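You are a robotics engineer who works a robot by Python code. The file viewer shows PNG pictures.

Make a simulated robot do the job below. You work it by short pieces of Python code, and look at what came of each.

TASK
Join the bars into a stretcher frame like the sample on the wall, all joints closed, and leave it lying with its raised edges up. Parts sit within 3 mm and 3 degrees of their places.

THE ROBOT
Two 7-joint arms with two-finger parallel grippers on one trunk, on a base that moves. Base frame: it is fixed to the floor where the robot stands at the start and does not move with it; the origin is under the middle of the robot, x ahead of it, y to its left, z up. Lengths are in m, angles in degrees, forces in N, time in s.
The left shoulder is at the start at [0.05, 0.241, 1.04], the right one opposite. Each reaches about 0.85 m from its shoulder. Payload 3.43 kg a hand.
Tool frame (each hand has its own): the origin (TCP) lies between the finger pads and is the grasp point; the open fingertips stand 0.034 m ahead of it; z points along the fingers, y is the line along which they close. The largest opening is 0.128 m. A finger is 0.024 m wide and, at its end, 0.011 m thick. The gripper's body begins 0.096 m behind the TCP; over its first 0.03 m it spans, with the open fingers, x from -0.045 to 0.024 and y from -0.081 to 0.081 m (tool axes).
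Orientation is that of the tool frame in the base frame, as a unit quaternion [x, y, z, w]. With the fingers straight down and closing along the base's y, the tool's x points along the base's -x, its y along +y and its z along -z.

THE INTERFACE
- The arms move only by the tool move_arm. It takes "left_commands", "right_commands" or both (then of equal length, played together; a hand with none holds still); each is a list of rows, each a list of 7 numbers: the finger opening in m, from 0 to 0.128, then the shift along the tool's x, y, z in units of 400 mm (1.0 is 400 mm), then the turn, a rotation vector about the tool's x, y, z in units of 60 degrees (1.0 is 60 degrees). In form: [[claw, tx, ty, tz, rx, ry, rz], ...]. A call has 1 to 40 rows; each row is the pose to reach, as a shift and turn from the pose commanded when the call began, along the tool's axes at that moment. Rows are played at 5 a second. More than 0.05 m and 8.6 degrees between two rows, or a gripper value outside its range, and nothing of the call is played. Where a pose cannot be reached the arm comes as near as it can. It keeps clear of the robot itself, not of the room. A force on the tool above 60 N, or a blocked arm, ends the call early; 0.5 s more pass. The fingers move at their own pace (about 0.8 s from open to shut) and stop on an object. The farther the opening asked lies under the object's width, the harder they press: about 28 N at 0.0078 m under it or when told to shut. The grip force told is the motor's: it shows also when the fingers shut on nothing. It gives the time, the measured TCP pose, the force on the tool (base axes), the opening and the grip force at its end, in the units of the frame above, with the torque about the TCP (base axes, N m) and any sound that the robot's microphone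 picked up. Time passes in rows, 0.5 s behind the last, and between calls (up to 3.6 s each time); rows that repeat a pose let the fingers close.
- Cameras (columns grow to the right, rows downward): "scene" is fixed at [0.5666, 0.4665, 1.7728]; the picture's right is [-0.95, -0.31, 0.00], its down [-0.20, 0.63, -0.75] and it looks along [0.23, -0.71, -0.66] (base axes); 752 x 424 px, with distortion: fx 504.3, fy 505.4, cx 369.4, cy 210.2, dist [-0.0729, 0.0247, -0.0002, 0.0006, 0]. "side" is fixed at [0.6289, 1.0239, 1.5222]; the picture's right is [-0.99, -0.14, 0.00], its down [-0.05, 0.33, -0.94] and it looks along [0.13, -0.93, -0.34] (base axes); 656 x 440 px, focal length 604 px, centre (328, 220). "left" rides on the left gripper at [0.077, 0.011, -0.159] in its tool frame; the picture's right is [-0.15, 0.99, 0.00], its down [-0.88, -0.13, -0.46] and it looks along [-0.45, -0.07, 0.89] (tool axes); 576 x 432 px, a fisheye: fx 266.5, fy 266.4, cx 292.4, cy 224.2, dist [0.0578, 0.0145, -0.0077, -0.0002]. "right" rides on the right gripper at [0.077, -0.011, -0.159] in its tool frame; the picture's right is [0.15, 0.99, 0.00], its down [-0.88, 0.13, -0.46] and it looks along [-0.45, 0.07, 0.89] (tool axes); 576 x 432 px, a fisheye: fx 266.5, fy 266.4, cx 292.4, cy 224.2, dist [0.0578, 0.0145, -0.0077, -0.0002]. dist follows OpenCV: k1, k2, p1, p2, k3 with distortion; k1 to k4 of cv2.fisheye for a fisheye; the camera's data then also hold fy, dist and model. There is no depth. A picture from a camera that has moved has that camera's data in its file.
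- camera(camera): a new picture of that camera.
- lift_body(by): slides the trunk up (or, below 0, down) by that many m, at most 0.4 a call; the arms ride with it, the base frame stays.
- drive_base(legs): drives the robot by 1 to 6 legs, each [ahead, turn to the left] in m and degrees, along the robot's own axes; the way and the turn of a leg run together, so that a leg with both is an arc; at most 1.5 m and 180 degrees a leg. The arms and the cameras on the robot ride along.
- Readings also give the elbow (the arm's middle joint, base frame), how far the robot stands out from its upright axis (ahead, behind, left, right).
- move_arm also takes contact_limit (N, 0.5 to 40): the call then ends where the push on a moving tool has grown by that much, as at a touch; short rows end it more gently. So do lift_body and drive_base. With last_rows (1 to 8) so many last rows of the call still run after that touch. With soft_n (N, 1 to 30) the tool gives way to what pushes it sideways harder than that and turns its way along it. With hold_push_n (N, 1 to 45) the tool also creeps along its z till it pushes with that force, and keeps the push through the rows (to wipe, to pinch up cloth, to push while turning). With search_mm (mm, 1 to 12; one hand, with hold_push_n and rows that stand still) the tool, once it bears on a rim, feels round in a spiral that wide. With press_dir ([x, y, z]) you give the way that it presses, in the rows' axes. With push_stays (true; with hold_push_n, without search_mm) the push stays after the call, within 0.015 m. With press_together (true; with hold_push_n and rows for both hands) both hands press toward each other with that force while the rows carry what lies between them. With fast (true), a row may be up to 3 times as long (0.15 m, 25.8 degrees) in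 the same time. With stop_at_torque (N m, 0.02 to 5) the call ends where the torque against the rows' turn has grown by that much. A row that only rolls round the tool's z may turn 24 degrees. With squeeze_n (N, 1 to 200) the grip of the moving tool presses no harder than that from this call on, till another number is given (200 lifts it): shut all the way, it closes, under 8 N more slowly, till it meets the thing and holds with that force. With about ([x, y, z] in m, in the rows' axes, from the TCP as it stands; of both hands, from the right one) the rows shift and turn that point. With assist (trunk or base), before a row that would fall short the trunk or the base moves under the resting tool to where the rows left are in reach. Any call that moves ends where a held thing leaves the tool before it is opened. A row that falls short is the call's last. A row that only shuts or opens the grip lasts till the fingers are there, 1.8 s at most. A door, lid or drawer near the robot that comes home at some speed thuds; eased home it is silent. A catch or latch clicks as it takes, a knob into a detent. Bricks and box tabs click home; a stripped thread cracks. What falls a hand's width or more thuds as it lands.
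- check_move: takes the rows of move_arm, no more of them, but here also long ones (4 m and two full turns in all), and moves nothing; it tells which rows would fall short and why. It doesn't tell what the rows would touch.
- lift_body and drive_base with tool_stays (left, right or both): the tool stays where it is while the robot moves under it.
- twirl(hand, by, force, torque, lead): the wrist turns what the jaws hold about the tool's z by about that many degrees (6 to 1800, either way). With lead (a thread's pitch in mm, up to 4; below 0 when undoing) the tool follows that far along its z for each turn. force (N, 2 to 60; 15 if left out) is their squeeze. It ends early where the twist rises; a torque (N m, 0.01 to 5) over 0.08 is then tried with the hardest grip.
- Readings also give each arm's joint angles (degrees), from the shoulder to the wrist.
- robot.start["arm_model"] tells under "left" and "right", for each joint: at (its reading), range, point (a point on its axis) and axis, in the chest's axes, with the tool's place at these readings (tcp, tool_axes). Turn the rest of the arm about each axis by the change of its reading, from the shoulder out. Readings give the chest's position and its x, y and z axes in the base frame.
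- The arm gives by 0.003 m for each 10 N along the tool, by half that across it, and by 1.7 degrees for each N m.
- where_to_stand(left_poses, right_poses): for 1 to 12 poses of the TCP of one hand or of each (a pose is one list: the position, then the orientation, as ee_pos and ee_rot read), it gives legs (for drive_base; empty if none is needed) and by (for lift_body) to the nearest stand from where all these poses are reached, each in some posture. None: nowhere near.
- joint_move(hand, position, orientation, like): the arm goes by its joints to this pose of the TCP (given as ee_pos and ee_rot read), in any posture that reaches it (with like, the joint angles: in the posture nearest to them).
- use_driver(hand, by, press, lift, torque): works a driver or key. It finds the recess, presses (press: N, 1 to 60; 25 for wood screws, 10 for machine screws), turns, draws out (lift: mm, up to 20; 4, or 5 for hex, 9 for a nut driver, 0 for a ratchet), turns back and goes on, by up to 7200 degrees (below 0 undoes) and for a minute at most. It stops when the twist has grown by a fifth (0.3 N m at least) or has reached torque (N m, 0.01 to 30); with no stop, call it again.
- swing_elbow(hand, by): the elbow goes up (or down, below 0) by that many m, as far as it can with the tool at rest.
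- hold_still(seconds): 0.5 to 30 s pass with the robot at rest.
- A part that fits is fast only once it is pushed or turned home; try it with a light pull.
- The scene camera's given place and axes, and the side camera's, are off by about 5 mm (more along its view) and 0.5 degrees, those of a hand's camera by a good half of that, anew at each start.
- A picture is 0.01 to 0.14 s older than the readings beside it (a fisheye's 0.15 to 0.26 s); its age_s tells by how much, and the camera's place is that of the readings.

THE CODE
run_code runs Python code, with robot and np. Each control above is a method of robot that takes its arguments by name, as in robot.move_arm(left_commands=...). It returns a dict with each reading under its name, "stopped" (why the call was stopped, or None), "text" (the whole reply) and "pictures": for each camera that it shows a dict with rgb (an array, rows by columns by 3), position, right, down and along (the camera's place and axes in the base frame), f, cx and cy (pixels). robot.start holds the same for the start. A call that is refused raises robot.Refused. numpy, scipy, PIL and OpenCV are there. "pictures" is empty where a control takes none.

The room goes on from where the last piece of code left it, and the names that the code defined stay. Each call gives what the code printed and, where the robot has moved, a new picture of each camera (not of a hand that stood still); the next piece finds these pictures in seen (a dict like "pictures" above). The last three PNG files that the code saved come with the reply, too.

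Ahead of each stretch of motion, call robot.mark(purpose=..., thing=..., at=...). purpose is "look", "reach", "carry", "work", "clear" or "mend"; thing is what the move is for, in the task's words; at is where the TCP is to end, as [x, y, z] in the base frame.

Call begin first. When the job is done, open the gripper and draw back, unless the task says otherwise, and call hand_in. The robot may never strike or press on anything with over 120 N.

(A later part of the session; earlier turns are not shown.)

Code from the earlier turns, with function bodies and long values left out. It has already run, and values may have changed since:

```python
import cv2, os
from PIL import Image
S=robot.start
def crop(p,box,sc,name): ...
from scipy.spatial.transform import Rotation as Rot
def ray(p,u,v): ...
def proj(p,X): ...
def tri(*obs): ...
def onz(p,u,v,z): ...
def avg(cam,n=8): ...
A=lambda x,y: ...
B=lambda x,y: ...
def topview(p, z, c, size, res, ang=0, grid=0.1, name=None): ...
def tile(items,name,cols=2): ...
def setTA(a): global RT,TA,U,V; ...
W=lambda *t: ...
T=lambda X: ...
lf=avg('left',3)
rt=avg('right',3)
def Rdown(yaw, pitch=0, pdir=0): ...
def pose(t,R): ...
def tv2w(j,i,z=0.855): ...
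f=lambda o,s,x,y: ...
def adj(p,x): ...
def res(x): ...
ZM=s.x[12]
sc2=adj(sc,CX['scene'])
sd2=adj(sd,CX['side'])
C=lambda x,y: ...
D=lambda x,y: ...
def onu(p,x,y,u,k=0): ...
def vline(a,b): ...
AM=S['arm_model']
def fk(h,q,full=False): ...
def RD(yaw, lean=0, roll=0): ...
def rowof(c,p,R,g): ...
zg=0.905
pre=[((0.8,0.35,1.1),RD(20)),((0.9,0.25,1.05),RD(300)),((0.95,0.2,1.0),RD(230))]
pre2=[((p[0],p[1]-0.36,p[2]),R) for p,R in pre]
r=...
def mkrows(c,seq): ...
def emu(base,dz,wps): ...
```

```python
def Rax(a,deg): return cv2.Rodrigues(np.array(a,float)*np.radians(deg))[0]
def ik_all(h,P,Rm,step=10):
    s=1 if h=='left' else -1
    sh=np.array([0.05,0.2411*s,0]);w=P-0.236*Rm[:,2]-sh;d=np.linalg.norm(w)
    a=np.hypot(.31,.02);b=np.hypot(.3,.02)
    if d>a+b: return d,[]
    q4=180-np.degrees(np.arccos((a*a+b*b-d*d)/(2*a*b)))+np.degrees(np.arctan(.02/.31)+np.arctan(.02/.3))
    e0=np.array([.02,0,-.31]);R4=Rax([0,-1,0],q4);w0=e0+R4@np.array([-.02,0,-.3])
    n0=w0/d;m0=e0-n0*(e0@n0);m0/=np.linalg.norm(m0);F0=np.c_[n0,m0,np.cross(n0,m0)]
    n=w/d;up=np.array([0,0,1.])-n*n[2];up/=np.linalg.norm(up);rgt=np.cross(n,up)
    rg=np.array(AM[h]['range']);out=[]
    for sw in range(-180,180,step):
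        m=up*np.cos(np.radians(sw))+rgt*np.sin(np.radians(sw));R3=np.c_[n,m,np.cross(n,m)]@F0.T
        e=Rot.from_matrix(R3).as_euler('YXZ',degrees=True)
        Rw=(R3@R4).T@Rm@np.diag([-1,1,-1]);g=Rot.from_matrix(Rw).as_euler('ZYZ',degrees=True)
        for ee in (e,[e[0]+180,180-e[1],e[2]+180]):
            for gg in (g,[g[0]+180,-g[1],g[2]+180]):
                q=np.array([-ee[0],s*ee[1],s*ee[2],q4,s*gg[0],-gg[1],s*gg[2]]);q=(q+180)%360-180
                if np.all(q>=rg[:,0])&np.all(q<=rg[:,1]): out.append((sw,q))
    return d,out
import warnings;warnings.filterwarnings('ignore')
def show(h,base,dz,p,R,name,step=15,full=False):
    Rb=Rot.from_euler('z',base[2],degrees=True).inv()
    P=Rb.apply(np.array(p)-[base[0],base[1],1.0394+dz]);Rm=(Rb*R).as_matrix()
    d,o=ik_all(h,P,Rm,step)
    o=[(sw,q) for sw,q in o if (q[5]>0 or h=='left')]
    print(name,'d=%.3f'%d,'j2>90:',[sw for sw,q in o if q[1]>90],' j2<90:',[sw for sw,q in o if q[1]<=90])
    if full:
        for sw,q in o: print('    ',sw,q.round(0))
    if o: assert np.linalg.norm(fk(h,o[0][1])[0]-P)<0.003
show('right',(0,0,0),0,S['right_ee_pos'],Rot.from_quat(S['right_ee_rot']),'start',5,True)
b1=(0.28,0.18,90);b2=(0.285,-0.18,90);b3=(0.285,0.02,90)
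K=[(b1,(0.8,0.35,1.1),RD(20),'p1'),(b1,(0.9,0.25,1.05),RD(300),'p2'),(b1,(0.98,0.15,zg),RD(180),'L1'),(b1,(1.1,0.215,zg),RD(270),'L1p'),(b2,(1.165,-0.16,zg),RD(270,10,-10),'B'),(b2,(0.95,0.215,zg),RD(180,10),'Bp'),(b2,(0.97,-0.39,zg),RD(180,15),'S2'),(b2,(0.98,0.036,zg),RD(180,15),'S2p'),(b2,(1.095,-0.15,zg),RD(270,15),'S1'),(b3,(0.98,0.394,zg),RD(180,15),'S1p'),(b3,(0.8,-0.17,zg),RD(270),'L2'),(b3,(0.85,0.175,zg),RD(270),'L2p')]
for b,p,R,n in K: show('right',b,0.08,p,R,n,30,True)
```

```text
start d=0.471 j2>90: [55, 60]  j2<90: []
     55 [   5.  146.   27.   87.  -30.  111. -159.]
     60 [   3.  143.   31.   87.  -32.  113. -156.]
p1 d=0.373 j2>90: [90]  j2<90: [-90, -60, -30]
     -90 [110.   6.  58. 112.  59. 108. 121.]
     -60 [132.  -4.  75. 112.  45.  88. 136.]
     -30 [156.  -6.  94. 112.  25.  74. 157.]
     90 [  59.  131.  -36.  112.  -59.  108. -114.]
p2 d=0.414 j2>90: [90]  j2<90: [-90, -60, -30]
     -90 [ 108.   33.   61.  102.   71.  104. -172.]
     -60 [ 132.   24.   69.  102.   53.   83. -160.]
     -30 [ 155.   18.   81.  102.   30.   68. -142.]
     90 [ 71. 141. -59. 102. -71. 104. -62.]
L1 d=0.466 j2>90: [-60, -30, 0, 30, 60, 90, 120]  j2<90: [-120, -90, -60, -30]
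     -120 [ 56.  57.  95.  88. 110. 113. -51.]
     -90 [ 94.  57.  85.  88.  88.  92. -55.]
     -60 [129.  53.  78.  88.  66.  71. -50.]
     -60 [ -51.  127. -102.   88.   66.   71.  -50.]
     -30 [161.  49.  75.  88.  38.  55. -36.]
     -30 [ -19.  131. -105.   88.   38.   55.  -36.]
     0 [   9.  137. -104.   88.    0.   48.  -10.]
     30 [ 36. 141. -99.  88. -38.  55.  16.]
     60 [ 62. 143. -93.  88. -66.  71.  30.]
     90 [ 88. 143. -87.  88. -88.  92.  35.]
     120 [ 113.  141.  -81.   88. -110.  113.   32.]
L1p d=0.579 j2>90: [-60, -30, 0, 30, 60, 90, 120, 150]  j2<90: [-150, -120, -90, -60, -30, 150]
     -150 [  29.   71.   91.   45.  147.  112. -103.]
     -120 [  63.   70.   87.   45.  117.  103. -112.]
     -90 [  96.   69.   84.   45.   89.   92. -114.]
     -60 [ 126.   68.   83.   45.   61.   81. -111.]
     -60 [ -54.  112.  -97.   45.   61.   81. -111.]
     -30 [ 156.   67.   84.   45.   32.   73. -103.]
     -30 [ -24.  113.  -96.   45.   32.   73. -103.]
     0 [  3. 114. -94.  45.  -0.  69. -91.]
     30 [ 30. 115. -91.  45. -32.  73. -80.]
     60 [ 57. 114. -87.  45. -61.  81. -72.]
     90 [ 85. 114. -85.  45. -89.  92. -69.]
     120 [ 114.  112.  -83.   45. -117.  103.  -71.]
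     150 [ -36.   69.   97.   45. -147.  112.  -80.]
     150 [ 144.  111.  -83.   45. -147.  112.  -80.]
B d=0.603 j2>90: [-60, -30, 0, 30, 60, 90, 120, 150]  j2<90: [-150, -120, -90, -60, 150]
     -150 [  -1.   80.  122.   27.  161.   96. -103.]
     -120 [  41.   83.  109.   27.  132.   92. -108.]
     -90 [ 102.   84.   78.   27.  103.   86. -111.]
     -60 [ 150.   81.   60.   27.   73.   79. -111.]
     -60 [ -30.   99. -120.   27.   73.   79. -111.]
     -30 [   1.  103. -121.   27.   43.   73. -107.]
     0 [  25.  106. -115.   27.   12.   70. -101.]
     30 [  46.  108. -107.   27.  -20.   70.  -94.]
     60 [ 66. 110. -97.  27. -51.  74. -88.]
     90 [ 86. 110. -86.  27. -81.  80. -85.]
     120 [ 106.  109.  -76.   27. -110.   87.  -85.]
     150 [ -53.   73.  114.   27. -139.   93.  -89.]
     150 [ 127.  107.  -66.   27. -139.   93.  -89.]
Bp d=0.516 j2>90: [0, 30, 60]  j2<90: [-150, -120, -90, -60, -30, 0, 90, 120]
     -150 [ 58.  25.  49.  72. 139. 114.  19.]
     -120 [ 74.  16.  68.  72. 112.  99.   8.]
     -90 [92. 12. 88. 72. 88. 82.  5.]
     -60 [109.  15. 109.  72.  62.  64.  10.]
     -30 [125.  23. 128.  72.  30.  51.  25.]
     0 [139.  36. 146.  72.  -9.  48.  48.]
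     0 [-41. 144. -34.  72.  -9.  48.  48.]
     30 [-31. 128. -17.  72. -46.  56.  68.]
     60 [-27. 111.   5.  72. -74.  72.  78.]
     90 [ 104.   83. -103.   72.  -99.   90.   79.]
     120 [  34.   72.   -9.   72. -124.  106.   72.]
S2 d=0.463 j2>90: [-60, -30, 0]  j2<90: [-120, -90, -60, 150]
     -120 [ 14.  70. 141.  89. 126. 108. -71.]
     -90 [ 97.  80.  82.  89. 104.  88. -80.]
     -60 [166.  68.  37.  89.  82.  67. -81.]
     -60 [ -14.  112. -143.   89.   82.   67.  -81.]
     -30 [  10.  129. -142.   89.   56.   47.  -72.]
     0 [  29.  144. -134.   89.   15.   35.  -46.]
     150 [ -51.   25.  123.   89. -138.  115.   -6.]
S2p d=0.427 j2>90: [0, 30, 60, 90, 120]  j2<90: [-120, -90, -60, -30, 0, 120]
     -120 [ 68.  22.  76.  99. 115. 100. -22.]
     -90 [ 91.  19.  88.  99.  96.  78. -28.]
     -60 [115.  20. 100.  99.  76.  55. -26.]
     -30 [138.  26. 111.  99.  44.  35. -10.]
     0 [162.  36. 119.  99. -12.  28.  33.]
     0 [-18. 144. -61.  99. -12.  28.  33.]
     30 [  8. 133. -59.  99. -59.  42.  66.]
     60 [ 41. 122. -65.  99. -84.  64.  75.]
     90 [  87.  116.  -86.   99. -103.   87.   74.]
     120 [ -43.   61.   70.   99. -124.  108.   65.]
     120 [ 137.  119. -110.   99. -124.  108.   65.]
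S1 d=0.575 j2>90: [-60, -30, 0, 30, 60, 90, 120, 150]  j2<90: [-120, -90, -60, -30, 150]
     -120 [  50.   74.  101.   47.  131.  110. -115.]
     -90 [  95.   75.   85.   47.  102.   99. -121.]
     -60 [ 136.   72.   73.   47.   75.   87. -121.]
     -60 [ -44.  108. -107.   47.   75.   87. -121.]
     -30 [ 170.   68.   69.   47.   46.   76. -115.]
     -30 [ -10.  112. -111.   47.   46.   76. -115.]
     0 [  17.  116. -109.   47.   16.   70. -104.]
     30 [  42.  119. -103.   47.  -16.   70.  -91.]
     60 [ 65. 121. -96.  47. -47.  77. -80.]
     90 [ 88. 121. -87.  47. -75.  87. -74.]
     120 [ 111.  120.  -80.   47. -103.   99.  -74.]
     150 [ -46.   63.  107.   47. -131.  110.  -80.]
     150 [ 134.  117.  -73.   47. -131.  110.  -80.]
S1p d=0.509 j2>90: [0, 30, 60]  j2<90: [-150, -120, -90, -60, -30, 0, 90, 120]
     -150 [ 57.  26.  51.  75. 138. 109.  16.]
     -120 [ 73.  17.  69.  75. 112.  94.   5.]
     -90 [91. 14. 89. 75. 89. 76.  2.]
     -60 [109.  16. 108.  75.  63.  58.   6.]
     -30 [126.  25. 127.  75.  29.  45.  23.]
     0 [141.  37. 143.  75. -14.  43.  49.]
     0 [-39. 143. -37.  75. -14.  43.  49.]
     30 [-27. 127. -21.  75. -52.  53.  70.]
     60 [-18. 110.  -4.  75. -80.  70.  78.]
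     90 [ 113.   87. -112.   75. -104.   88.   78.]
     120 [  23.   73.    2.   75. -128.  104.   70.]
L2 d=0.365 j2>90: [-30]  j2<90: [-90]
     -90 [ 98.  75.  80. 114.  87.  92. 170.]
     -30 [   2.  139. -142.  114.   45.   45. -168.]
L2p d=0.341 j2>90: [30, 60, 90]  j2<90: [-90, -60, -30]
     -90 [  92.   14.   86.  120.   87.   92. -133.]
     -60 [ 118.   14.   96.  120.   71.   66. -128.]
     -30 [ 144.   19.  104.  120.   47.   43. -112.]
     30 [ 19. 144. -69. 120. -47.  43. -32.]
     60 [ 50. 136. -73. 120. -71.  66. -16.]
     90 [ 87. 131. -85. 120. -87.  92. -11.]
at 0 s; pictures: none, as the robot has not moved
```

```python
def emu2(dz,wps):
    c=(np.array(S['right_ee_pos']),Rot.from_quat(S['right_ee_rot']));seq=[]
    for base,p,R in wps:
        Rb=Rot.from_euler('z',base[2],degrees=True).inv()
        seq.append((Rb.apply(np.array(p)-[base[0],base[1],dz]),Rb*R,0.08))
    return robot.check_move(right_commands=mkrows(c,seq))['text']
b0=(0.2,0.08,21)
un=[(b0,(0.78,-0.08,1.12),RD(330)),(b0,(0.86,-0.03,1.04),RD(260)),((0.25,0.11,55),(0.92,0.05,1.02),RD(220)),(b1,(0.98,0.15,1.0),RD(180))]
seqs={'L1':[(b1,(0.98,0.15,zg),RD(180)),(b1,(1.1,0.215,zg),RD(270))],
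'B':[(b2,(1.1,-0.15,0.96),RD(270)),(b2,(1.165,-0.16,zg),RD(270,10,-10)),(b2,(0.95,0.215,0.94),RD(180,10)),(b2,(1.035,0.215,zg),RD(180,10))],
'S2':[(b2,(1.05,0,0.97),RD(180,12)),(b2,(0.99,-0.39,0.96),RD(180,12)),(b2,(0.99,-0.39,zg),RD(180,12)),(b2,(0.98,0.036,0.94),RD(180,12)),(b2,(1.03,0.036,zg),RD(180,12))],
'S1':[(b2,(1.095,-0.15,zg),RD(270,15)),(b3,(0.98,0.394,0.94),RD(180,15)),(b3,(1.03,0.394,zg),RD(180,15))],
'L2':[(b3,(0.8,-0.09,zg),RD(270)),(b3,(0.85,0.255,zg),RD(270))],
'L2b':[(b3,(0.8,-0.09,zg),RD(90)),(b3,(0.85,0.255,zg),RD(90))],
'L2c':[(b2,(0.8,-0.09,zg),RD(90)),(b2,(0.85,0.255,zg),RD(90))]}
for dz in (0.03,0.08,0.13):
    print('dz',dz)
    for ks in (['L1','B'],['L1','B','S2'],['L1','S1','L2'],['L1','S1','L2b'],['L1','S1','L2c']):
        try: print(' ',ks,emu2(dz,un+sum([seqs[k] for k in ks],[]))[:200])
        except Exception as e: print(ks,e)
```

```text
dz 0.03
  ['L1', 'B'] every row is in reach
  ['L1', 'B', 'S2'] right hand would fall short: row 12, 13, 14 (row 12: joint 2, 6 at its end (1 is at the shoulder); short by 0.073 m and 0.0 degrees; another posture of the arm reaches the last pose; with assist the r
  ['L1', 'S1', 'L2'] right hand would fall short: row 10, 11 (row 10: joint 2, 6 at its end (1 is at the shoulder); short by 0.182 m and 32.0 degrees; another posture of the arm reaches the last pose; with assist the robo
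  ['L1', 'S1', 'L2b'] right hand would fall short: row 10, 11 (row 10: joint 2, 6 at its end (1 is at the shoulder); short by 0.197 m and 98.0 degrees; another posture of the arm reaches the last pose; with assist the robo
  ['L1', 'S1', 'L2c'] right hand would fall short: row 10, 11 (row 10: joint 6, 7 at its end (1 is at the shoulder); short by 0.025 m and 18.0 degrees; another posture of the arm reaches the last pose; with assist the robo
dz 0.08
  ['L1', 'B'] right hand would fall short: row 3 (row 3: joint 6 at its end (1 is at the shoulder); short by 0.008 m and 2.0 degrees; another posture of the arm reaches the last pose; with assist the robot looks fo
  ['L1', 'B', 'S2'] right hand would fall short: row 3, 12, 13, 14 (row 3: joint 6 at its end (1 is at the shoulder); short by 0.008 m and 2.0 degrees; another posture of the arm reaches the last pose; with assist the ro
  ['L1', 'S1', 'L2'] right hand would fall short: row 3, 10, 11 (row 3: joint 6 at its end (1 is at the shoulder); short by 0.008 m and 2.0 degrees; another posture of the arm reaches the last pose; with assist the robot 
  ['L1', 'S1', 'L2b'] right hand would fall short: row 3, 10, 11 (row 3: joint 6 at its end (1 is at the shoulder); short by 0.008 m and 2.0 degrees; another posture of the arm reaches the last pose; with assist the robot 
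  ['L1', 'S1', 'L2c'] right hand would fall short: row 3, 10, 11 (row 3: joint 6 at its end (1 is at the shoulder); short by 0.008 m and 2.0 degrees; another posture of the arm reaches the last pose; with assist the robot 
dz 0.13
  ['L1', 'B'] right hand would fall short: row 4 (row 4: joint 1, 6 at its end (1 is at the shoulder); short by 0.235 m and 46.0 degrees; another posture of the arm reaches the last pose; with assist the robot look
  ['L1', 'B', 'S2'] right hand would fall short: row 4 (row 4: joint 1, 6 at its end (1 is at the shoulder); short by 0.235 m and 46.0 degrees; another posture of the arm reaches the last pose; with assist the robot look
  ['L1', 'S1', 'L2'] right hand would fall short: row 4 (row 4: joint 1, 6 at its end (1 is at the shoulder); short by 0.235 m and 46.0 degrees; another posture of the arm reaches the last pose; with assist the robot look
  ['L1', 'S1', 'L2b'] right hand would fall short: row 4, 10, 11 (row 4: joint 1, 6 at its end (1 is at the shoulder); short by 0.235 m and 46.0 degrees; another posture of the arm reaches the last pose; with assist the ro
  ['L1', 'S1', 'L2c'] right hand would fall short: row 4, 10, 11 (row 4: joint 1, 6 at its end (1 is at the shoulder); short by 0.235 m and 46.0 degrees; another posture of the arm reaches the last pose; with assist the ro
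at 0 s; pictures: scene, side
```

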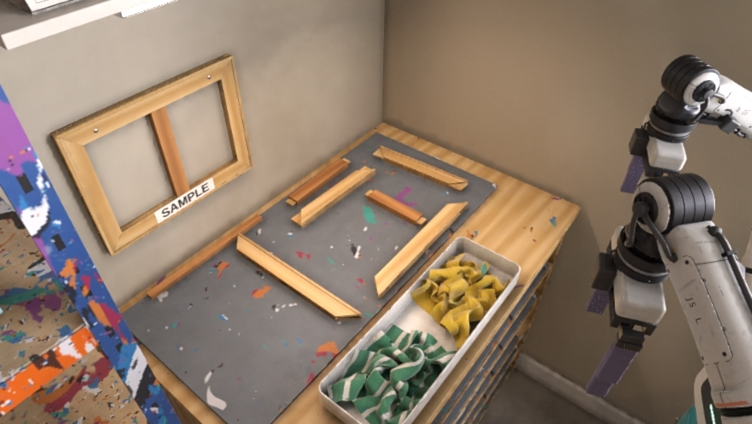

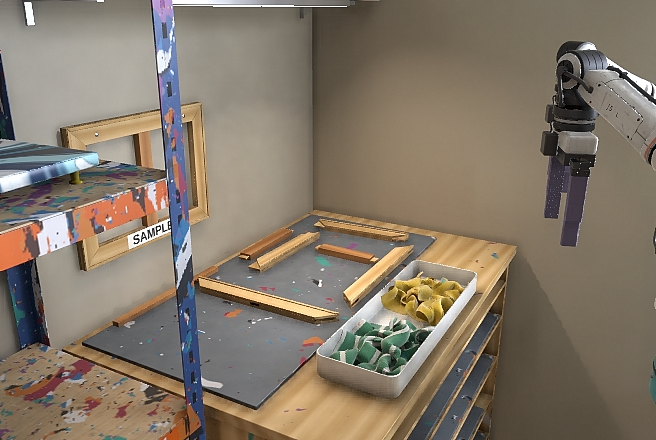

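```python
def chain(base,dz,q,h='right'):
    P,Rt,pts,ax=fk(h,q,True);Rb=Rot.from_euler('z',base[2],degrees=True);o=np.array([base[0],base[1],1.0394+dz])
    return Rb.apply(P)+o,Rb.apply(pts[5])+o,Rb.apply(pts[3])+o,Rb.apply(Rt[:,2])
def sols(base,dz,p,R,step=10):
    Rb=Rot.from_euler('z',base[2],degrees=True).inv()
    return ik_all('right',Rb.apply(np.array(p)-[base[0],base[1],1.0394+dz]),(Rb*R).as_matrix(),step)[1]
bb=(0.285,-0.05,90);q0=np.array(S['right_joint angles'])
for sw0 in (-60,-110):
    q1=[q for sw,q in sols(bb,0.1,(0.98,0.15,1.03),RD(180)) if sw==sw0 and q[1]<90 and q[5]>0][0];print(q1)
    a=chain(bb,0.1,q0)[0];b=chain(bb,0.1,q1)[0];n=(b-a)/np.linalg.norm(b-a)
    for t in np.linspace(0,1,9):
        c_=chain(bb,0.1,q0+(q1-q0)*t);print(*[x.round(2) for x in c_],round(np.linalg.norm(np.cross(c_[0]-a,n)),2))
# wire models (bar axes: x along, y toward the outer edge, z up from the mat)
def wires(kind,L,w,h,bead=(0.008,0.003),tl=0.014,tw=0.026):
    E=[]
    def loop(P):
        for i in range(len(P)):E.append((P[i],P[(i+1)%len(P)]))
    if kind in 'LS':
        o=[(-L/2,w/2),(L/2,w/2),(L/2-w,-w/2),(-L/2+w,-w/2)]
        loop([(x,y,0) for x,y in o]);loop([(x,y,h) for x,y in o])
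        loop([(x,y,h+bead[1]) for x,y in [(-L/2,w/2),(L/2,w/2),(L/2-bead[0],w/2-bead[0]),(-L/2+bead[0],w/2-bead[0])]])
        if kind=='S':
            for s_ in(-1,1):loop([(s_*L/2,w/2,h*.65),(s_*L/2,-w/2,h*.65),(s_*(L/2-w),-w/2,h*.65)])
    else:
        o=[(-L/2,w/2),(L/2,w/2),(L/2,-w/2),(-L/2,-w/2)]
        loop([(x,y,0) for x,y in o]);loop([(x,y,h) for x,y in o])
        if kind=='B':
            for s_ in(-1,1):loop([(s_*L/2,tw/2,h*.65),(s_*(L/2+tl),tw/2,h*.65),(s_*(L/2+tl),-tw/2,h*.65),(s_*L/2,-tw/2,h*.65)])
    return np.array(E,float)
def place(E,u,v,ang,z=None):
    R=Rot.from_euler('z',ang,degrees=True).as_matrix();return (E@R.T+[u,v,ZM if z is None else z])@RT.T
def draw(p,Es,box,s,name=None):
    im=Image.fromarray(p['rgb']).crop(box);im=np.array(im.resize((int(im.width*s),int(im.height*s)),Image.BICUBIC))
    for E in Es:
        for a,b in E:
            uv=(proj(p,a+np.linspace(0,1,12)[:,None]*(b-a))-box[:2]+.5)*s-.5
            cv2.polylines(im,[(uv*16).round().astype(np.int32)],False,(0,0,255),1,cv2.LINE_AA,4)
    if name:Image.fromarray(im).save(name)
    return im
Es=[place(wires('L',.4,.042,.018),0.972,0.156,180),place(wires('L',.4,.042,.018),0.796,-0.129,90),place(wires('S',.295,.042,.018),1.086,-0.136,88),place(wires('S',.295,.042,.018),0.968,-0.372,184),place(wires('B',.211,.034,.018),1.16,-0.155,90),place(wires('B',.16,.034,.018),0.927,-0.195,179.5),place(wires('F',.34,.02,.012),1.186,0.222,90)]
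draw(sc2,Es,(130,120,500,330),4.3,'a.png');draw(sd2,Es,(100,200,440,340),4.7,'b.png');0
```

```text
[124.6496  27.7394  86.5268  79.5286  57.4781  83.1491 -16.2226]
[0.6  0.26 1.29] [0.6  0.26 1.53] [0.71 0.02 1.39] [-0. -0. -1.] 0.0
[0.58 0.19 1.37] [0.68 0.12 1.57] [ 0.77 -0.04  1.33] [-0.43  0.27 -0.86] 0.1
[0.58 0.07 1.43] [ 0.77 -0.01  1.55] [ 0.81 -0.06  1.26] [-0.78  0.33 -0.53] 0.22
[ 0.62 -0.07  1.43] [ 0.85 -0.1   1.48] [ 0.83 -0.04  1.19] [-0.97  0.13 -0.22] 0.36
[ 0.69 -0.2   1.36] [ 0.92 -0.14  1.38] [0.84 0.02 1.14] [-0.97 -0.23 -0.1 ] 0.44
[ 0.78 -0.25  1.23] [ 0.97 -0.12  1.29] [0.82 0.09 1.13] [-0.8  -0.55 -0.24] 0.45
[ 0.88 -0.2   1.09] [ 1.01 -0.04  1.22] [0.79 0.16 1.15] [-0.53 -0.64 -0.56] 0.36
[ 0.95 -0.05  1.01] [1.01 0.06 1.21] [0.75 0.2  1.21] [-0.24 -0.43 -0.87] 0.2
[0.98 0.15 1.03] [0.98 0.15 1.27] [0.69 0.22 1.29] [ 0.  0. -1.] 0.0
[ 89.3471  35.4342  65.666   79.5286  95.3525 114.167  -23.7013]
[0.6  0.26 1.29] [0.6  0.26 1.53] [0.71 0.02 1.39] [-0. -0. -1.] 0.0
[0.58 0.19 1.34] [0.68 0.17 1.56] [ 0.76 -0.02  1.34] [-0.44  0.08 -0.9 ] 0.08
[0.58 0.09 1.39] [0.76 0.08 1.55] [ 0.8  -0.04  1.27] [-0.75  0.03 -0.66] 0.19
[ 0.63 -0.03  1.4 ] [0.84 0.01 1.51] [ 0.83 -0.03  1.21] [-0.89 -0.18 -0.43] 0.3
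[ 0.71 -0.13  1.36] [ 0.9  -0.02  1.44] [0.84 0.01 1.15] [-0.83 -0.45 -0.34] 0.38
[ 0.8  -0.18  1.27] [ 0.95 -0.02  1.37] [0.83 0.06 1.11] [-0.62 -0.65 -0.44] 0.39
[ 0.9  -0.14  1.16] [0.98 0.01 1.31] [0.81 0.13 1.1 ] [-0.35 -0.65 -0.67] 0.32
[ 0.97 -0.02  1.06] [0.99 0.07 1.27] [0.77 0.19 1.11] [-0.12 -0.42 -0.9 ] 0.18
[0.98 0.15 1.03] [0.98 0.15 1.27] [0.72 0.24 1.14] [ 0.  0. -1.] 0.0
at 0 s; pictures: a.png, b.png
```

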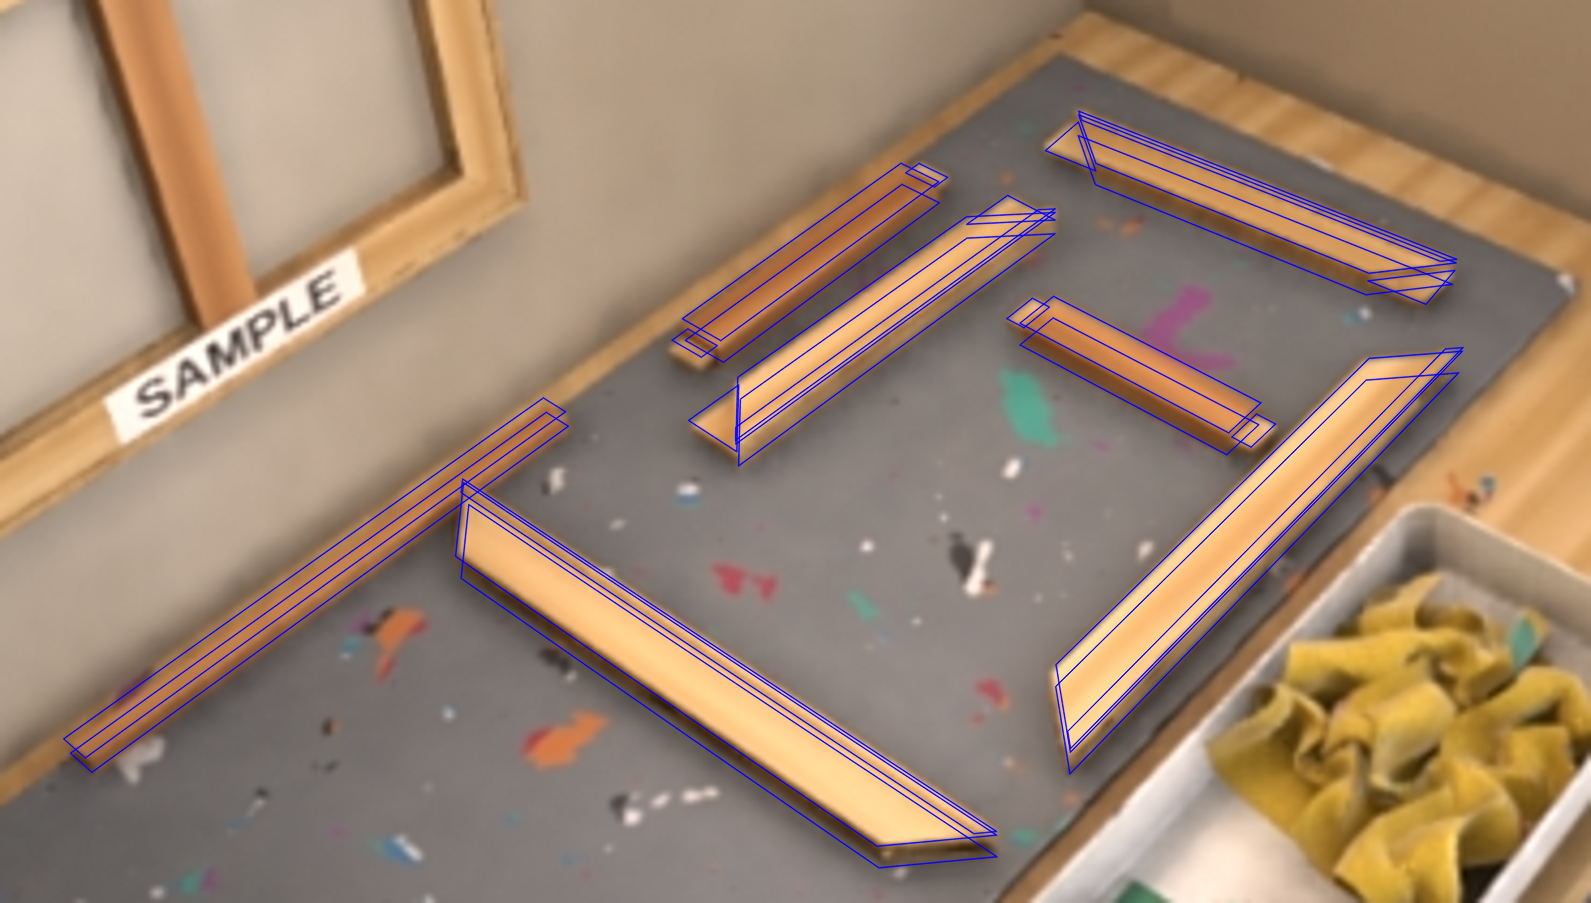

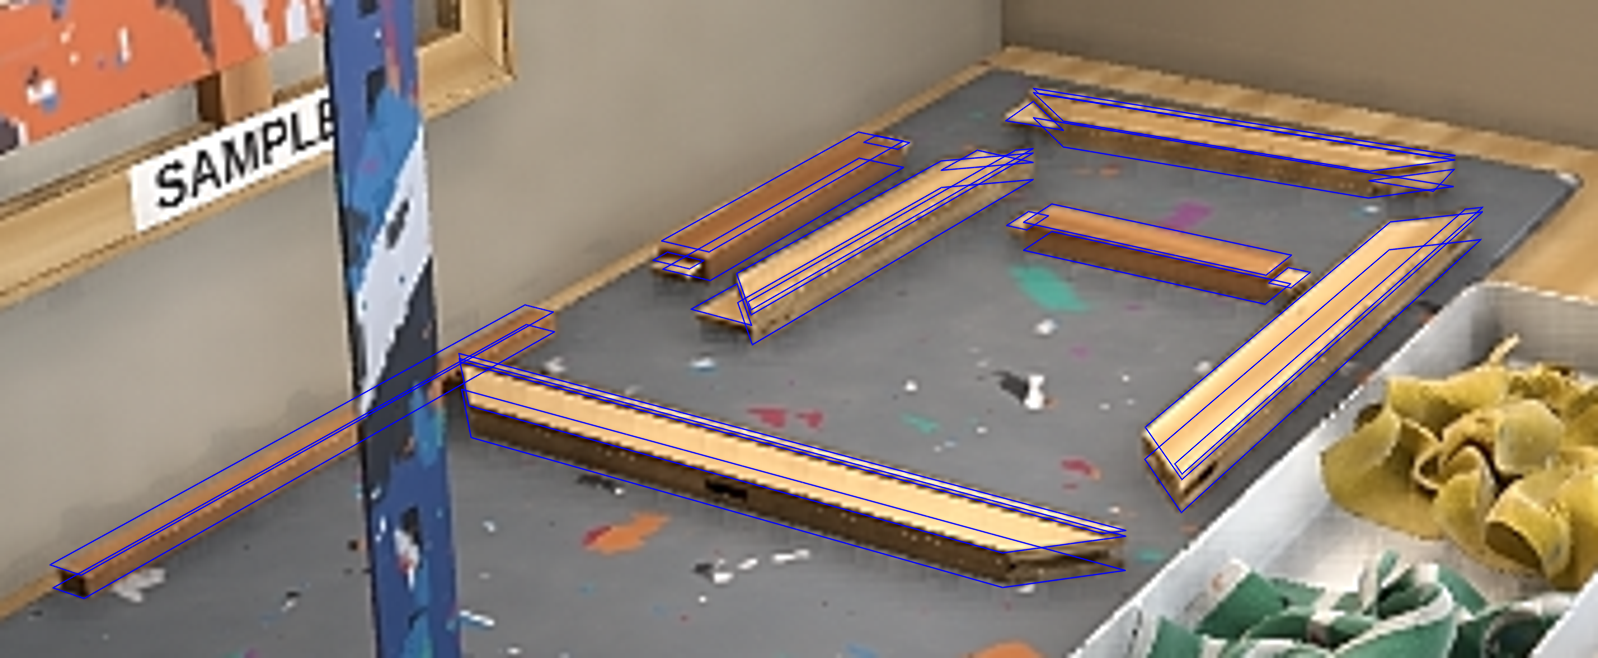

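```python
def emu3(h,base,dz,wps):
    c=(np.array(S[h+'_ee_pos']),Rot.from_quat(S[h+'_ee_rot']))
    Rb=Rot.from_euler('z',base[2],degrees=True).inv()
    seq=[(Rb.apply(np.array(p)-[base[0],base[1],dz]),Rb*R,0.08) for p,R in wps]
    try: return robot.check_move(**{h+'_commands':mkrows(c,seq)})['text'].replace(' (1 is at the shoulder)','')[:150]
    except Exception as e: return str(e)
def tests(yl):
  return {'L1':[((0.98,0.15,zg),RD(yl)),((0.98,0.15,0.94),RD(yl)),((1.08,0.215,0.93),RD(yl+90)),((1.08,0.215,zg),RD(yl+90))],
 'B':[((1.08,-0.1,0.97),RD(yl+90)),((1.16,-0.12,0.935),RD(yl+90,0,-10)),((1.16,-0.12,zg),RD(yl+90,0,-10)),((0.95,0.215,0.94),RD(yl)),((1.035,0.215,zg),RD(yl))],
 'S2':[((0.96,-0.372,0.96),RD(yl)),((0.96,-0.372,zg),RD(yl)),((0.98,0.036,0.94),RD(yl)),((1.03,0.036,zg),RD(yl))],
 'S1':[((1.086,-0.18,0.95),RD(yl+90)),((1.086,-0.18,zg),RD(yl+90)),((0.93,0.37,0.94),RD(yl)),((0.98,0.37,zg),RD(yl))],
 'L2':[((0.8,-0.17,0.96),RD(yl+90)),((0.8,-0.17,zg),RD(yl+90)),((0.8,-0.17,0.93),RD(yl+90)),((0.84,0.175,0.93),RD(yl+90)),((0.9,0.175,zg),RD(yl+90))],
 'L2b':[((0.8,-0.09,0.96),RD(yl-90)),((0.8,-0.09,zg),RD(yl-90)),((0.8,-0.09,0.93),RD(yl-90)),((0.84,0.255,0.93),RD(yl-90)),((0.9,0.255,zg),RD(yl-90))]}
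for dz in (0.15,0.185):
    print('right',dz)
    un=[((0.72,0.40,1.15),RD(30)),((0.88,0.35,1.03),RD(300)),((0.98,0.25,1.0),RD(220)),((0.98,0.15,0.98),RD(180))]
    for k,w in tests(180).items(): print(' ',k,emu3('right',(0.285,-0.06,90),dz,un+w))
    print('left',dz)
    un=[((0.5,-0.42,1.2),RD(270)),((0.8,-0.42,1.03),RD(240)),((1.0,-0.2,1.0),RD(200)),((1.03,0.0,0.98),RD(180))]
    for k,w in tests(180).items(): print(' ',k,emu3('left',(0.285,0.04,-90),dz,un+w))
```

```text
right 0.15
  L1 every row is in reach
  B every row is in reach
  S2 every row is in reach
  S1 right hand would fall short: row 8 (row 8: joint 1 at its end; short by 0.005 m and 0.0 degrees; another posture of the arm reaches the last pose; wit
  L2 right hand would fall short: row 5, 6, 7, 8 (row 5: joint 2 at its end; short by 0.185 m and 45.0 degrees; another posture of the arm reaches the last
  L2b right hand would fall short: row 5, 6, 7, 8, 9 (row 5: joint 2, 6 at its end; short by 0.109 m and 97.0 degrees; another posture of the arm reaches th
left 0.15
  L1 every row is in reach
  B left hand would fall short: row 8, 9 (row 8: joint 2, 7 at its end; short by 0.025 m and 6.0 degrees; another posture of the arm reaches the last pose
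  S2 every row is in reach
  S1 left hand would fall short: row 7, 8 (row 7: joint 2, 7 at its end; short by 0.114 m and 18.0 degrees; another posture of the arm reaches the last pos
  L2 left hand would fall short: row 8, 9 (row 8: joint 2 at its end; short by 0.217 m and 0.0 degrees; another posture of the arm reaches the last pose; w
  L2b left hand would fall short: row 5, 6, 7, 8, 9 (row 5: joint 7 at its end; short by 0.073 m and 28.0 degrees; another posture of the arm reaches the la
right 0.185
  L1 right hand would fall short: row 8 (row 8: joint 1 at its end; short by 0.011 m and 0.0 degrees; another posture of the arm reaches the last pose; wit
  B every row is in reach
  S2 every row is in reach
  S1 right hand would fall short: row 8 (row 8: joint 1 at its end; short by 0.023 m and 0.0 degrees; another posture of the arm reaches the last pose; wit
  L2 every row is in reach
  L2b right hand would fall short: row 5, 6, 7, 8, 9 (row 5: joint 2, 7 at its end; short by 0.082 m and 74.0 degrees; another posture of the arm reaches th
left 0.185
  L1 every row is in reach
  B left hand would fall short: row 8, 9 (row 8: joint 2, 7 at its end; short by 0.013 m and 3.0 degrees; another posture of the arm reaches the last pose
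  S2 every row is in reach
  S1 left hand would fall short: row 7, 8 (row 7: joint 2, 7 at its end; short by 0.104 m and 16.0 degrees; another posture of the arm reaches the last pos
  L2 every row is in reach
  L2b left hand would fall short: row 5, 6, 7, 8, 9 (row 5: joint 7 at its end; short by 0.073 m and 28.0 degrees; another posture of the arm reaches the la
at 0 s; pictures: scene, side
```

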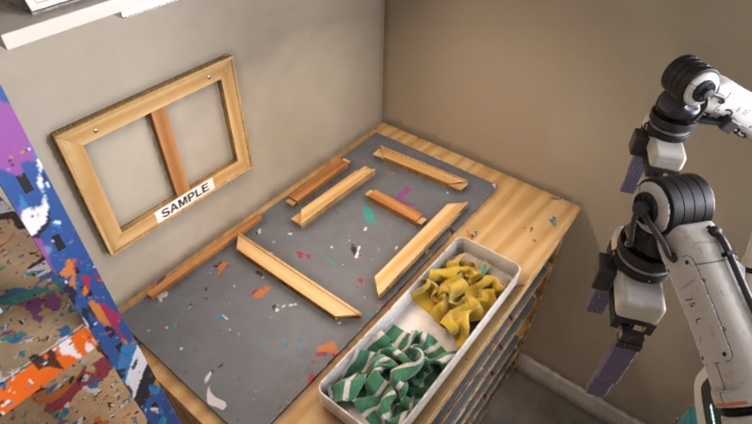

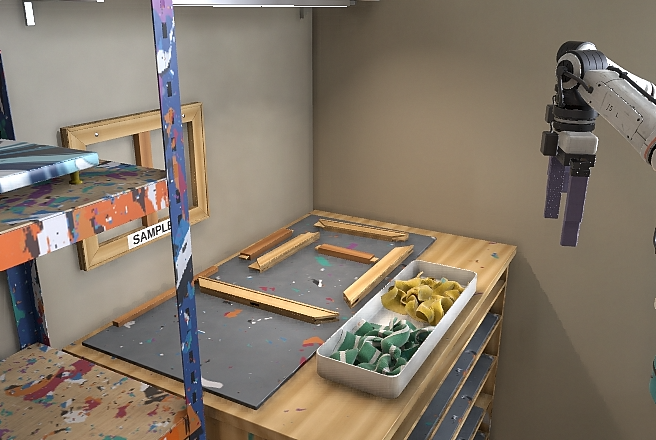

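```python
def nat(base,dz,p,R):
    return [(sw,q) for sw,q in sols(base,dz,p,R,5) if q[1]<88 and q[5]>0 and q[4]<-90]
bb=(0.287,-0.07,90)
for dz in (0.16,):
  for k,w in tests(180).items():
    for p,R in w:
        o=nat(bb,dz,p,R);print(k,p,([o[0][0],o[-1][0]],o[-1][1].round(0),chain(bb,dz,o[-1][1])[2].round(2)) if o else None)
q1=nat(bb,0.16,(0.97,0.156,1.0),RD(180))[-2][1];print(q1)
a=chain(bb,0.16,q0)[0];b=chain(bb,0.16,q1)[0];n=(b-a)/np.linalg.norm(b-a)
for t in np.linspace(0,1,9):
    c_=chain(bb,0.16,q0+(q1-q0)*t);print(*[x.round(2) for x in c_],round(np.linalg.norm(np.cross(c_[0]-a,n)),2))
def simlegs(st,legs):
    u,v,h=st;mx=0
    for d,t in legs:
        for i in range(100):
            hm=np.radians(h+t/200);u+=d/100*np.cos(hm);v+=d/100*np.sin(hm);h+=t/100
            for x,y in [(0.205,-0.2),(0.205,0.2),(0.1,-0.24),(-0.17,-0.24),(-0.28,-0.2)]:
                mx=max(mx,u+x*np.cos(np.radians(h))-y*np.sin(np.radians(h)))
    return np.array([u,v,h]),mx
print(simlegs((0,0,21),[[0.16,-36],[0.17,105]]))
```

```text
L1 (0.98, 0.15, 0.905) ([100, 140], array([ -14.,   53.,   55.,   82., -135.,  115.,   49.]), array([ 0.79, -0.05,  1.03]))
L1 (0.98, 0.15, 0.94) ([105, 130], array([ -25.,   60.,   59.,   83., -124.,  113.,   55.]), array([ 0.8 , -0.07,  1.07]))
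L1 (1.08, 0.215, 0.93) ([90, 160], array([  46.,   66.,   20.,   29., -160.,  101.,  -62.]), array([0.81, 0.08, 1.13]))
L1 (1.08, 0.215, 0.905) ([90, 160], array([  44.,   65.,   22.,   27., -160.,   97.,  -62.]), array([0.81, 0.08, 1.12]))
B (1.08, -0.1, 0.97) ([125, 150], array([ -42.,   58.,  104.,   56., -147.,  115.,  -83.]), array([ 0.8 , -0.12,  1.09]))
B (1.16, -0.12, 0.935) ([120, 165], array([ -37.,   68.,  114.,   29., -164.,   91.,  -96.]), array([ 0.82, -0.09,  1.13]))
B (1.16, -0.12, 0.905) ([110, 165], array([ -34.,   67.,  110.,   27., -164.,   87.,  -96.]), array([ 0.82, -0.08,  1.12]))
B (0.95, 0.215, 0.94) ([95, 130], array([ -10.,   62.,   42.,   83., -124.,  113.,   63.]), array([ 0.81, -0.03,  1.07]))
B (1.035, 0.215, 0.905) ([90, 160], array([  23.,   56.,   40.,   54., -159.,  110.,   35.]), array([0.79, 0.06, 1.06]))
S2 (0.96, -0.372, 0.96) ([140, 150], array([ -61.,   33.,  130.,   56., -147.,  114.,  -24.]), array([ 0.71, -0.25,  1.09]))
S2 (0.96, -0.372, 0.905) ([130, 160], array([ -52.,   34.,  133.,   55., -159.,  110.,  -29.]), array([ 0.71, -0.22,  1.06]))
S2 (0.98, 0.036, 0.94) ([110, 125], array([ -48.,   49.,   80.,   91., -118.,  112.,   47.]), array([ 0.78, -0.16,  1.07]))
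S2 (1.03, 0.036, 0.905) ([105, 145], array([ -24.,   51.,   76.,   75., -141.,  114.,   29.]), array([ 0.78, -0.09,  1.03]))
S1 (1.086, -0.18, 0.95) ([130, 165], array([ -42.,   59.,  121.,   44., -164.,  110., -100.]), array([ 0.8 , -0.12,  1.1 ]))
S1 (1.086, -0.18, 0.905) ([120, 160], array([ -41.,   56.,  114.,   42., -159.,  104.,  -99.]), array([ 0.8 , -0.13,  1.08]))
S1 (0.93, 0.37, 0.94) ([90, 165], array([  48.,   45.,   15.,   55., -164.,  114.,   52.]), array([0.75, 0.15, 1.07]))
S1 (0.98, 0.37, 0.905) ([90, 160], array([  59.,   50.,    4.,   30., -160.,   99.,   46.]), array([0.77, 0.16, 1.11]))
L2 (0.8, -0.17, 0.96) None
L2 (0.8, -0.17, 0.905) ([115, 120], array([ -59.,   -1.,   96.,  125., -114.,  111.,  -62.]), array([ 0.54, -0.29,  1.04]))
L2 (0.8, -0.17, 0.93) ([115, 120], array([ -61.,    0.,   99.,  126., -110.,  114.,  -60.]), array([ 0.55, -0.29,  1.05]))
L2 (0.84, 0.175, 0.93) ([100, 120], array([ -35.,   56.,   54.,  113., -112.,  112.,   -6.]), array([ 0.79, -0.1 ,  1.06]))
L2 (0.9, 0.175, 0.905) ([100, 130], array([ -23.,   52.,   51.,  100., -124.,  114.,  -22.]), array([ 0.78, -0.08,  1.03]))
L2b (0.8, -0.09, 0.96) None
L2b (0.8, -0.09, 0.905) ([115, 120], array([ -58.,    8.,   87.,  132., -114.,  112.,  135.]), array([ 0.59, -0.28,  1.04]))
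L2b (0.8, -0.09, 0.93) ([115, 120], array([ -60.,   10.,   91.,  132., -109.,  115.,  138.]), array([ 0.6 , -0.28,  1.05]))
L2b (0.84, 0.255, 0.93) None
L2b (0.9, 0.255, 0.905) ([90, 135], array([   0.,   55.,   31.,   88., -130.,  114.,  160.]), array([ 0.79, -0.  ,  1.03]))
[ -51.0926   69.2306   75.0002   84.9237 -105.7124  110.1634   63.1543]
[0.6  0.24 1.35] [0.6  0.24 1.59] [ 0.72 -0.    1.45] [-0. -0. -1.] 0.0
[0.64 0.27 1.32] [0.65 0.26 1.56] [0.75 0.02 1.41] [-0.04  0.02 -1.  ] 0.04
[0.68 0.29 1.29] [0.7  0.28 1.52] [0.78 0.03 1.37] [-0.08  0.05 -1.  ] 0.07
[0.72 0.31 1.25] [0.75 0.29 1.48] [0.81 0.04 1.33] [-0.11  0.07 -0.99] 0.1
[0.77 0.31 1.2 ] [0.8  0.29 1.43] [0.82 0.03 1.28] [-0.13  0.1  -0.99] 0.11
[0.82 0.3  1.15] [0.85 0.28 1.38] [0.83 0.01 1.24] [-0.13  0.11 -0.99] 0.11
[0.87 0.28 1.1 ] [0.9  0.25 1.33] [ 0.84 -0.01  1.2 ] [-0.1   0.1  -0.99] 0.1
[0.92 0.23 1.04] [0.94 0.21 1.28] [ 0.84 -0.05  1.16] [-0.06  0.07 -1.  ] 0.06
[0.97 0.16 1.  ] [0.97 0.16 1.24] [ 0.82 -0.09  1.14] [-0.  0. -1.] 0.0
(array([ 0.2739,  0.0978, 90.    ]), np.float64(0.5385714818090718))
at 0 s; pictures: none, as the robot has not moved
```

```python
robot.mark(purpose='reach',thing='first long bar',at=[float(x) for x in W(0.972,0.156,0.907)])
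r=robot.lift_body(by=0.16);print(r['text'])
lf1=avg('left',3);rt1=avg('right',3)
tile([(lf1,(170,0,370,150),4),(rt1,(290,0,490,150),4)],'a.png')
```

```text
time_s: 2.5
left_ee_pos: [0.373, 0.0014, 1.3546]
left_ee_rot: [0.0, 1.0, 0.0, 0.0]
left_wrist_force: [0.2, -0.2, -0.7]
left_ft_torque: [0.0, 0.02, 0.01]
left_width: 0.1278
left_grasp_force: 0.1
left_joint angles: [144.3, 1.1, -97.7, 54.4, 140.2, -115.0, 61.1]
left_elbow: [0.2336, 0.2284, 1.4513]
right_ee_pos: [0.3058, -0.3183, 1.3539]
right_ee_rot: [-0.001, 1.0, -0.001, 0.001]
right_wrist_force: [0.2, -0.2, -0.3]
right_ft_torque: [0.01, 0.0, 0.02]
right_width: 0.128
right_grasp_force: 0.0
right_joint angles: [0.3, 140.6, 36.0, 86.5, -34.3, 115.1, -152.7]
right_elbow: [0.0639, -0.4277, 1.4447]
trunk travel left (down, up): [-0.371, 0.03]
robot x, y, heading: [0.0003, 0.0011, 0.2]
stands out: [0.419, 0.28, 0.294, 0.502]
chest position: [0.0005, -0.0005, 1.1993]
chest axes: [[1.0, 0.0, -0.0002], [0.0, 1.0, 0.0001], [0.0002, -0.0001, 1.0]]
at 2 s; pictures: scene, right, left, side, a.png
```

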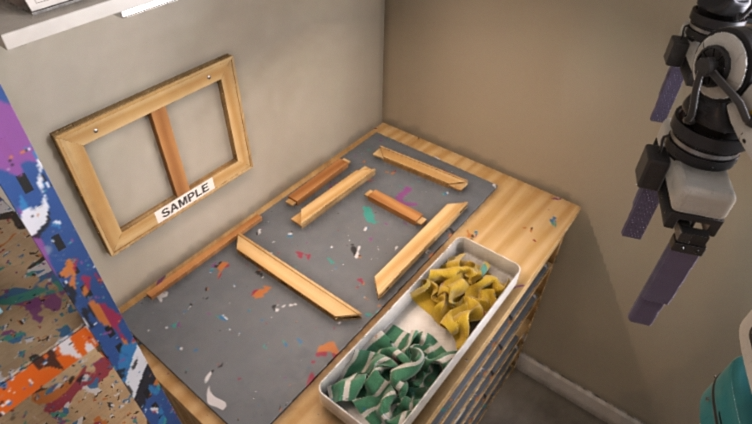

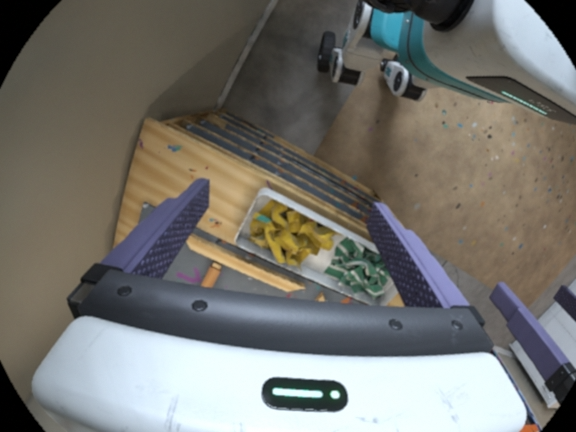

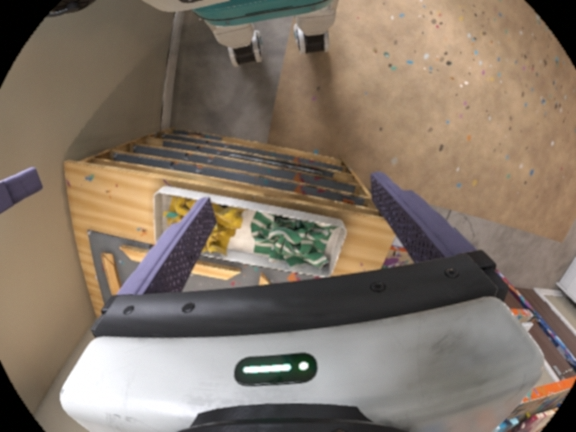

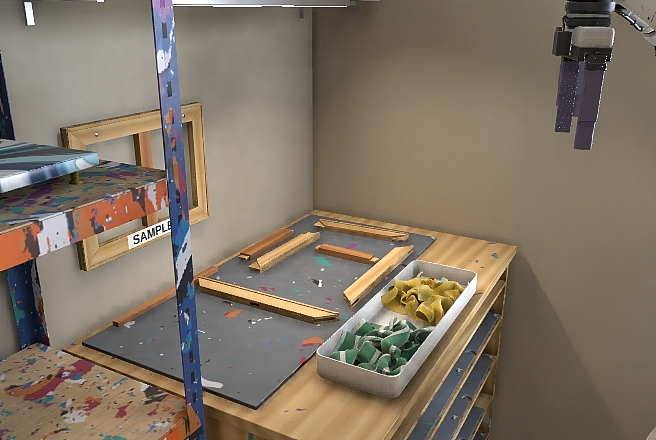

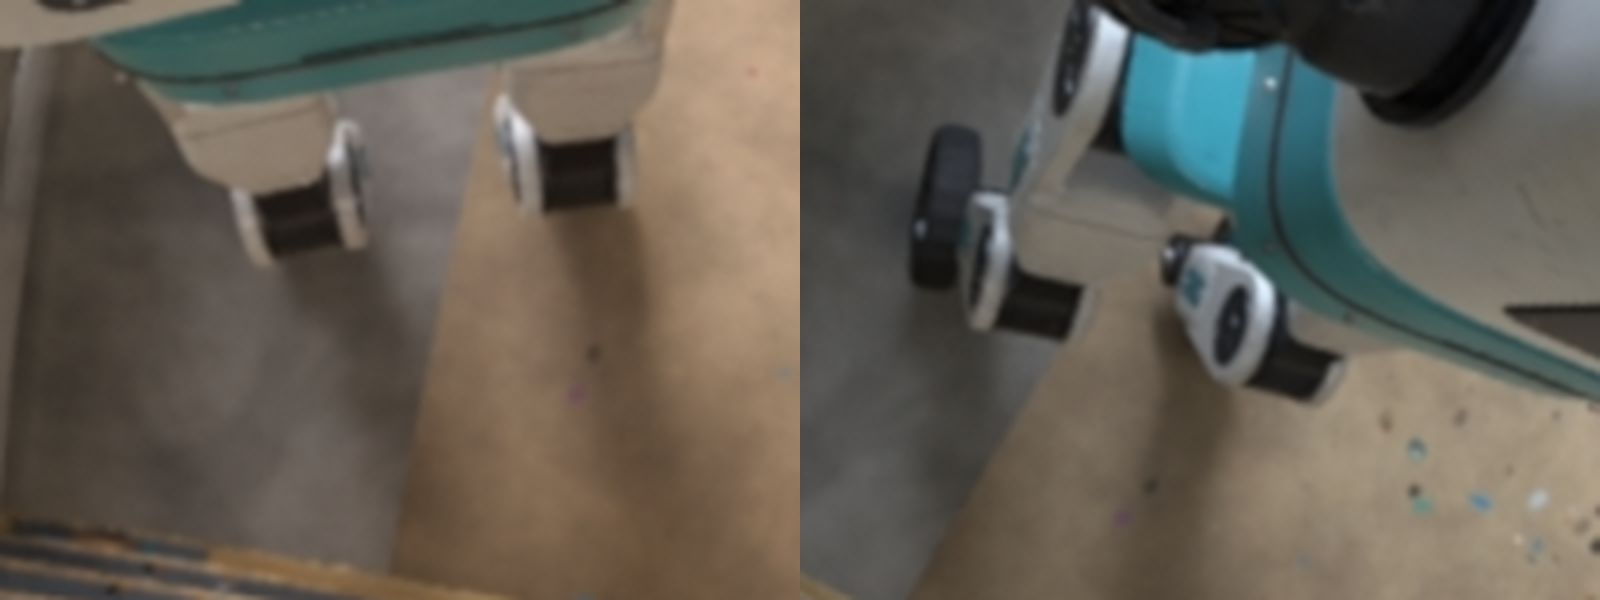

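```python
L_=lambda x,y:(lf1,170+x/4,y/4);R_=lambda x,y:(rt1,290+(x-800)/4,y/4)
print('knee outer',tri(L_(258,266),R_(978,330)),'inner',tri(L_(362,246),R_(1075,342)))
for n,px,zs in [('wheel',(910,270),(0,0.05,0.1)),('wheel',(915,210),(0,0.05,0.1)),('wheelfront',(930,288),(0.1,)),('wheelrear',(955,126),(0.1,)),('hip',(1055,70),(0.7,0.8,0.9)),('hip',(1068,10),(0.7,0.8,0.9)),('body',(1122,120),(0.85,0.95)),('body',(1238,150),(0.95,1.05))]:
    print(n,[onz(*R_(*px),z).round(3) for z in zs])
# cabinet front rectified on the plane u=0.545 from the two heights
def front(p,u):
    vv,zz=np.meshgrid(np.arange(0.6,-0.6,-0.002),np.arange(0.9,-0.05,-0.002))
    X=np.stack([np.full_like(vv,u),vv,zz],2).reshape(-1,3)@RT.T
    uv=proj(p,X).reshape(*vv.shape,2).astype(np.float32);return cv2.remap(p['rgb'],uv[...,0],uv[...,1],cv2.INTER_CUBIC)
Image.fromarray(np.vstack([np.hstack([front(lf,0.545),front(lf1,0.545)]),np.hstack([front(rt,0.545),front(rt1,0.545)])])).save('a.png')
topview(lf1,0.868,W(0.6,0,0)[:2],(0.7,1.3),0.001,-20.8,0.1,'b.png');0
```

```text
knee outer (array([ 0.15  , -0.1827,  0.4687]), [np.float64(0.001330442979702603), np.float64(0.0013304429797025721)]) inner (array([ 0.1442, -0.0861,  0.447 ]), [np.float64(0.0019682464581985627), np.float64(0.0019682464581985233)])
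wheel [array([ 0.054, -0.221,  0.   ]), array([ 0.059, -0.224,  0.05 ]), array([ 0.065, -0.228,  0.1  ])]
wheel [array([-0.027, -0.227,  0.   ]), array([-0.019, -0.231,  0.05 ]), array([-0.011, -0.234,  0.1  ])]
wheelfront [array([ 0.083, -0.2  ,  0.1  ])]
wheelrear [array([-0.125, -0.203,  0.1  ])]
hip [array([-0.031, -0.193,  0.7  ]), array([ 0.  , -0.21,  0.8 ]), array([ 0.032, -0.227,  0.9  ])]
hip [array([-0.078, -0.191,  0.7  ]), array([-0.041, -0.208,  0.8  ]), array([-0.003, -0.225,  0.9  ])]
body [array([ 0.037, -0.174,  0.85 ]), array([ 0.066, -0.198,  0.95 ])]
body [array([ 0.065, -0.136,  0.95 ]), array([ 0.094, -0.17 ,  1.05 ])]
at 2 s; pictures: a.png, b.png
```

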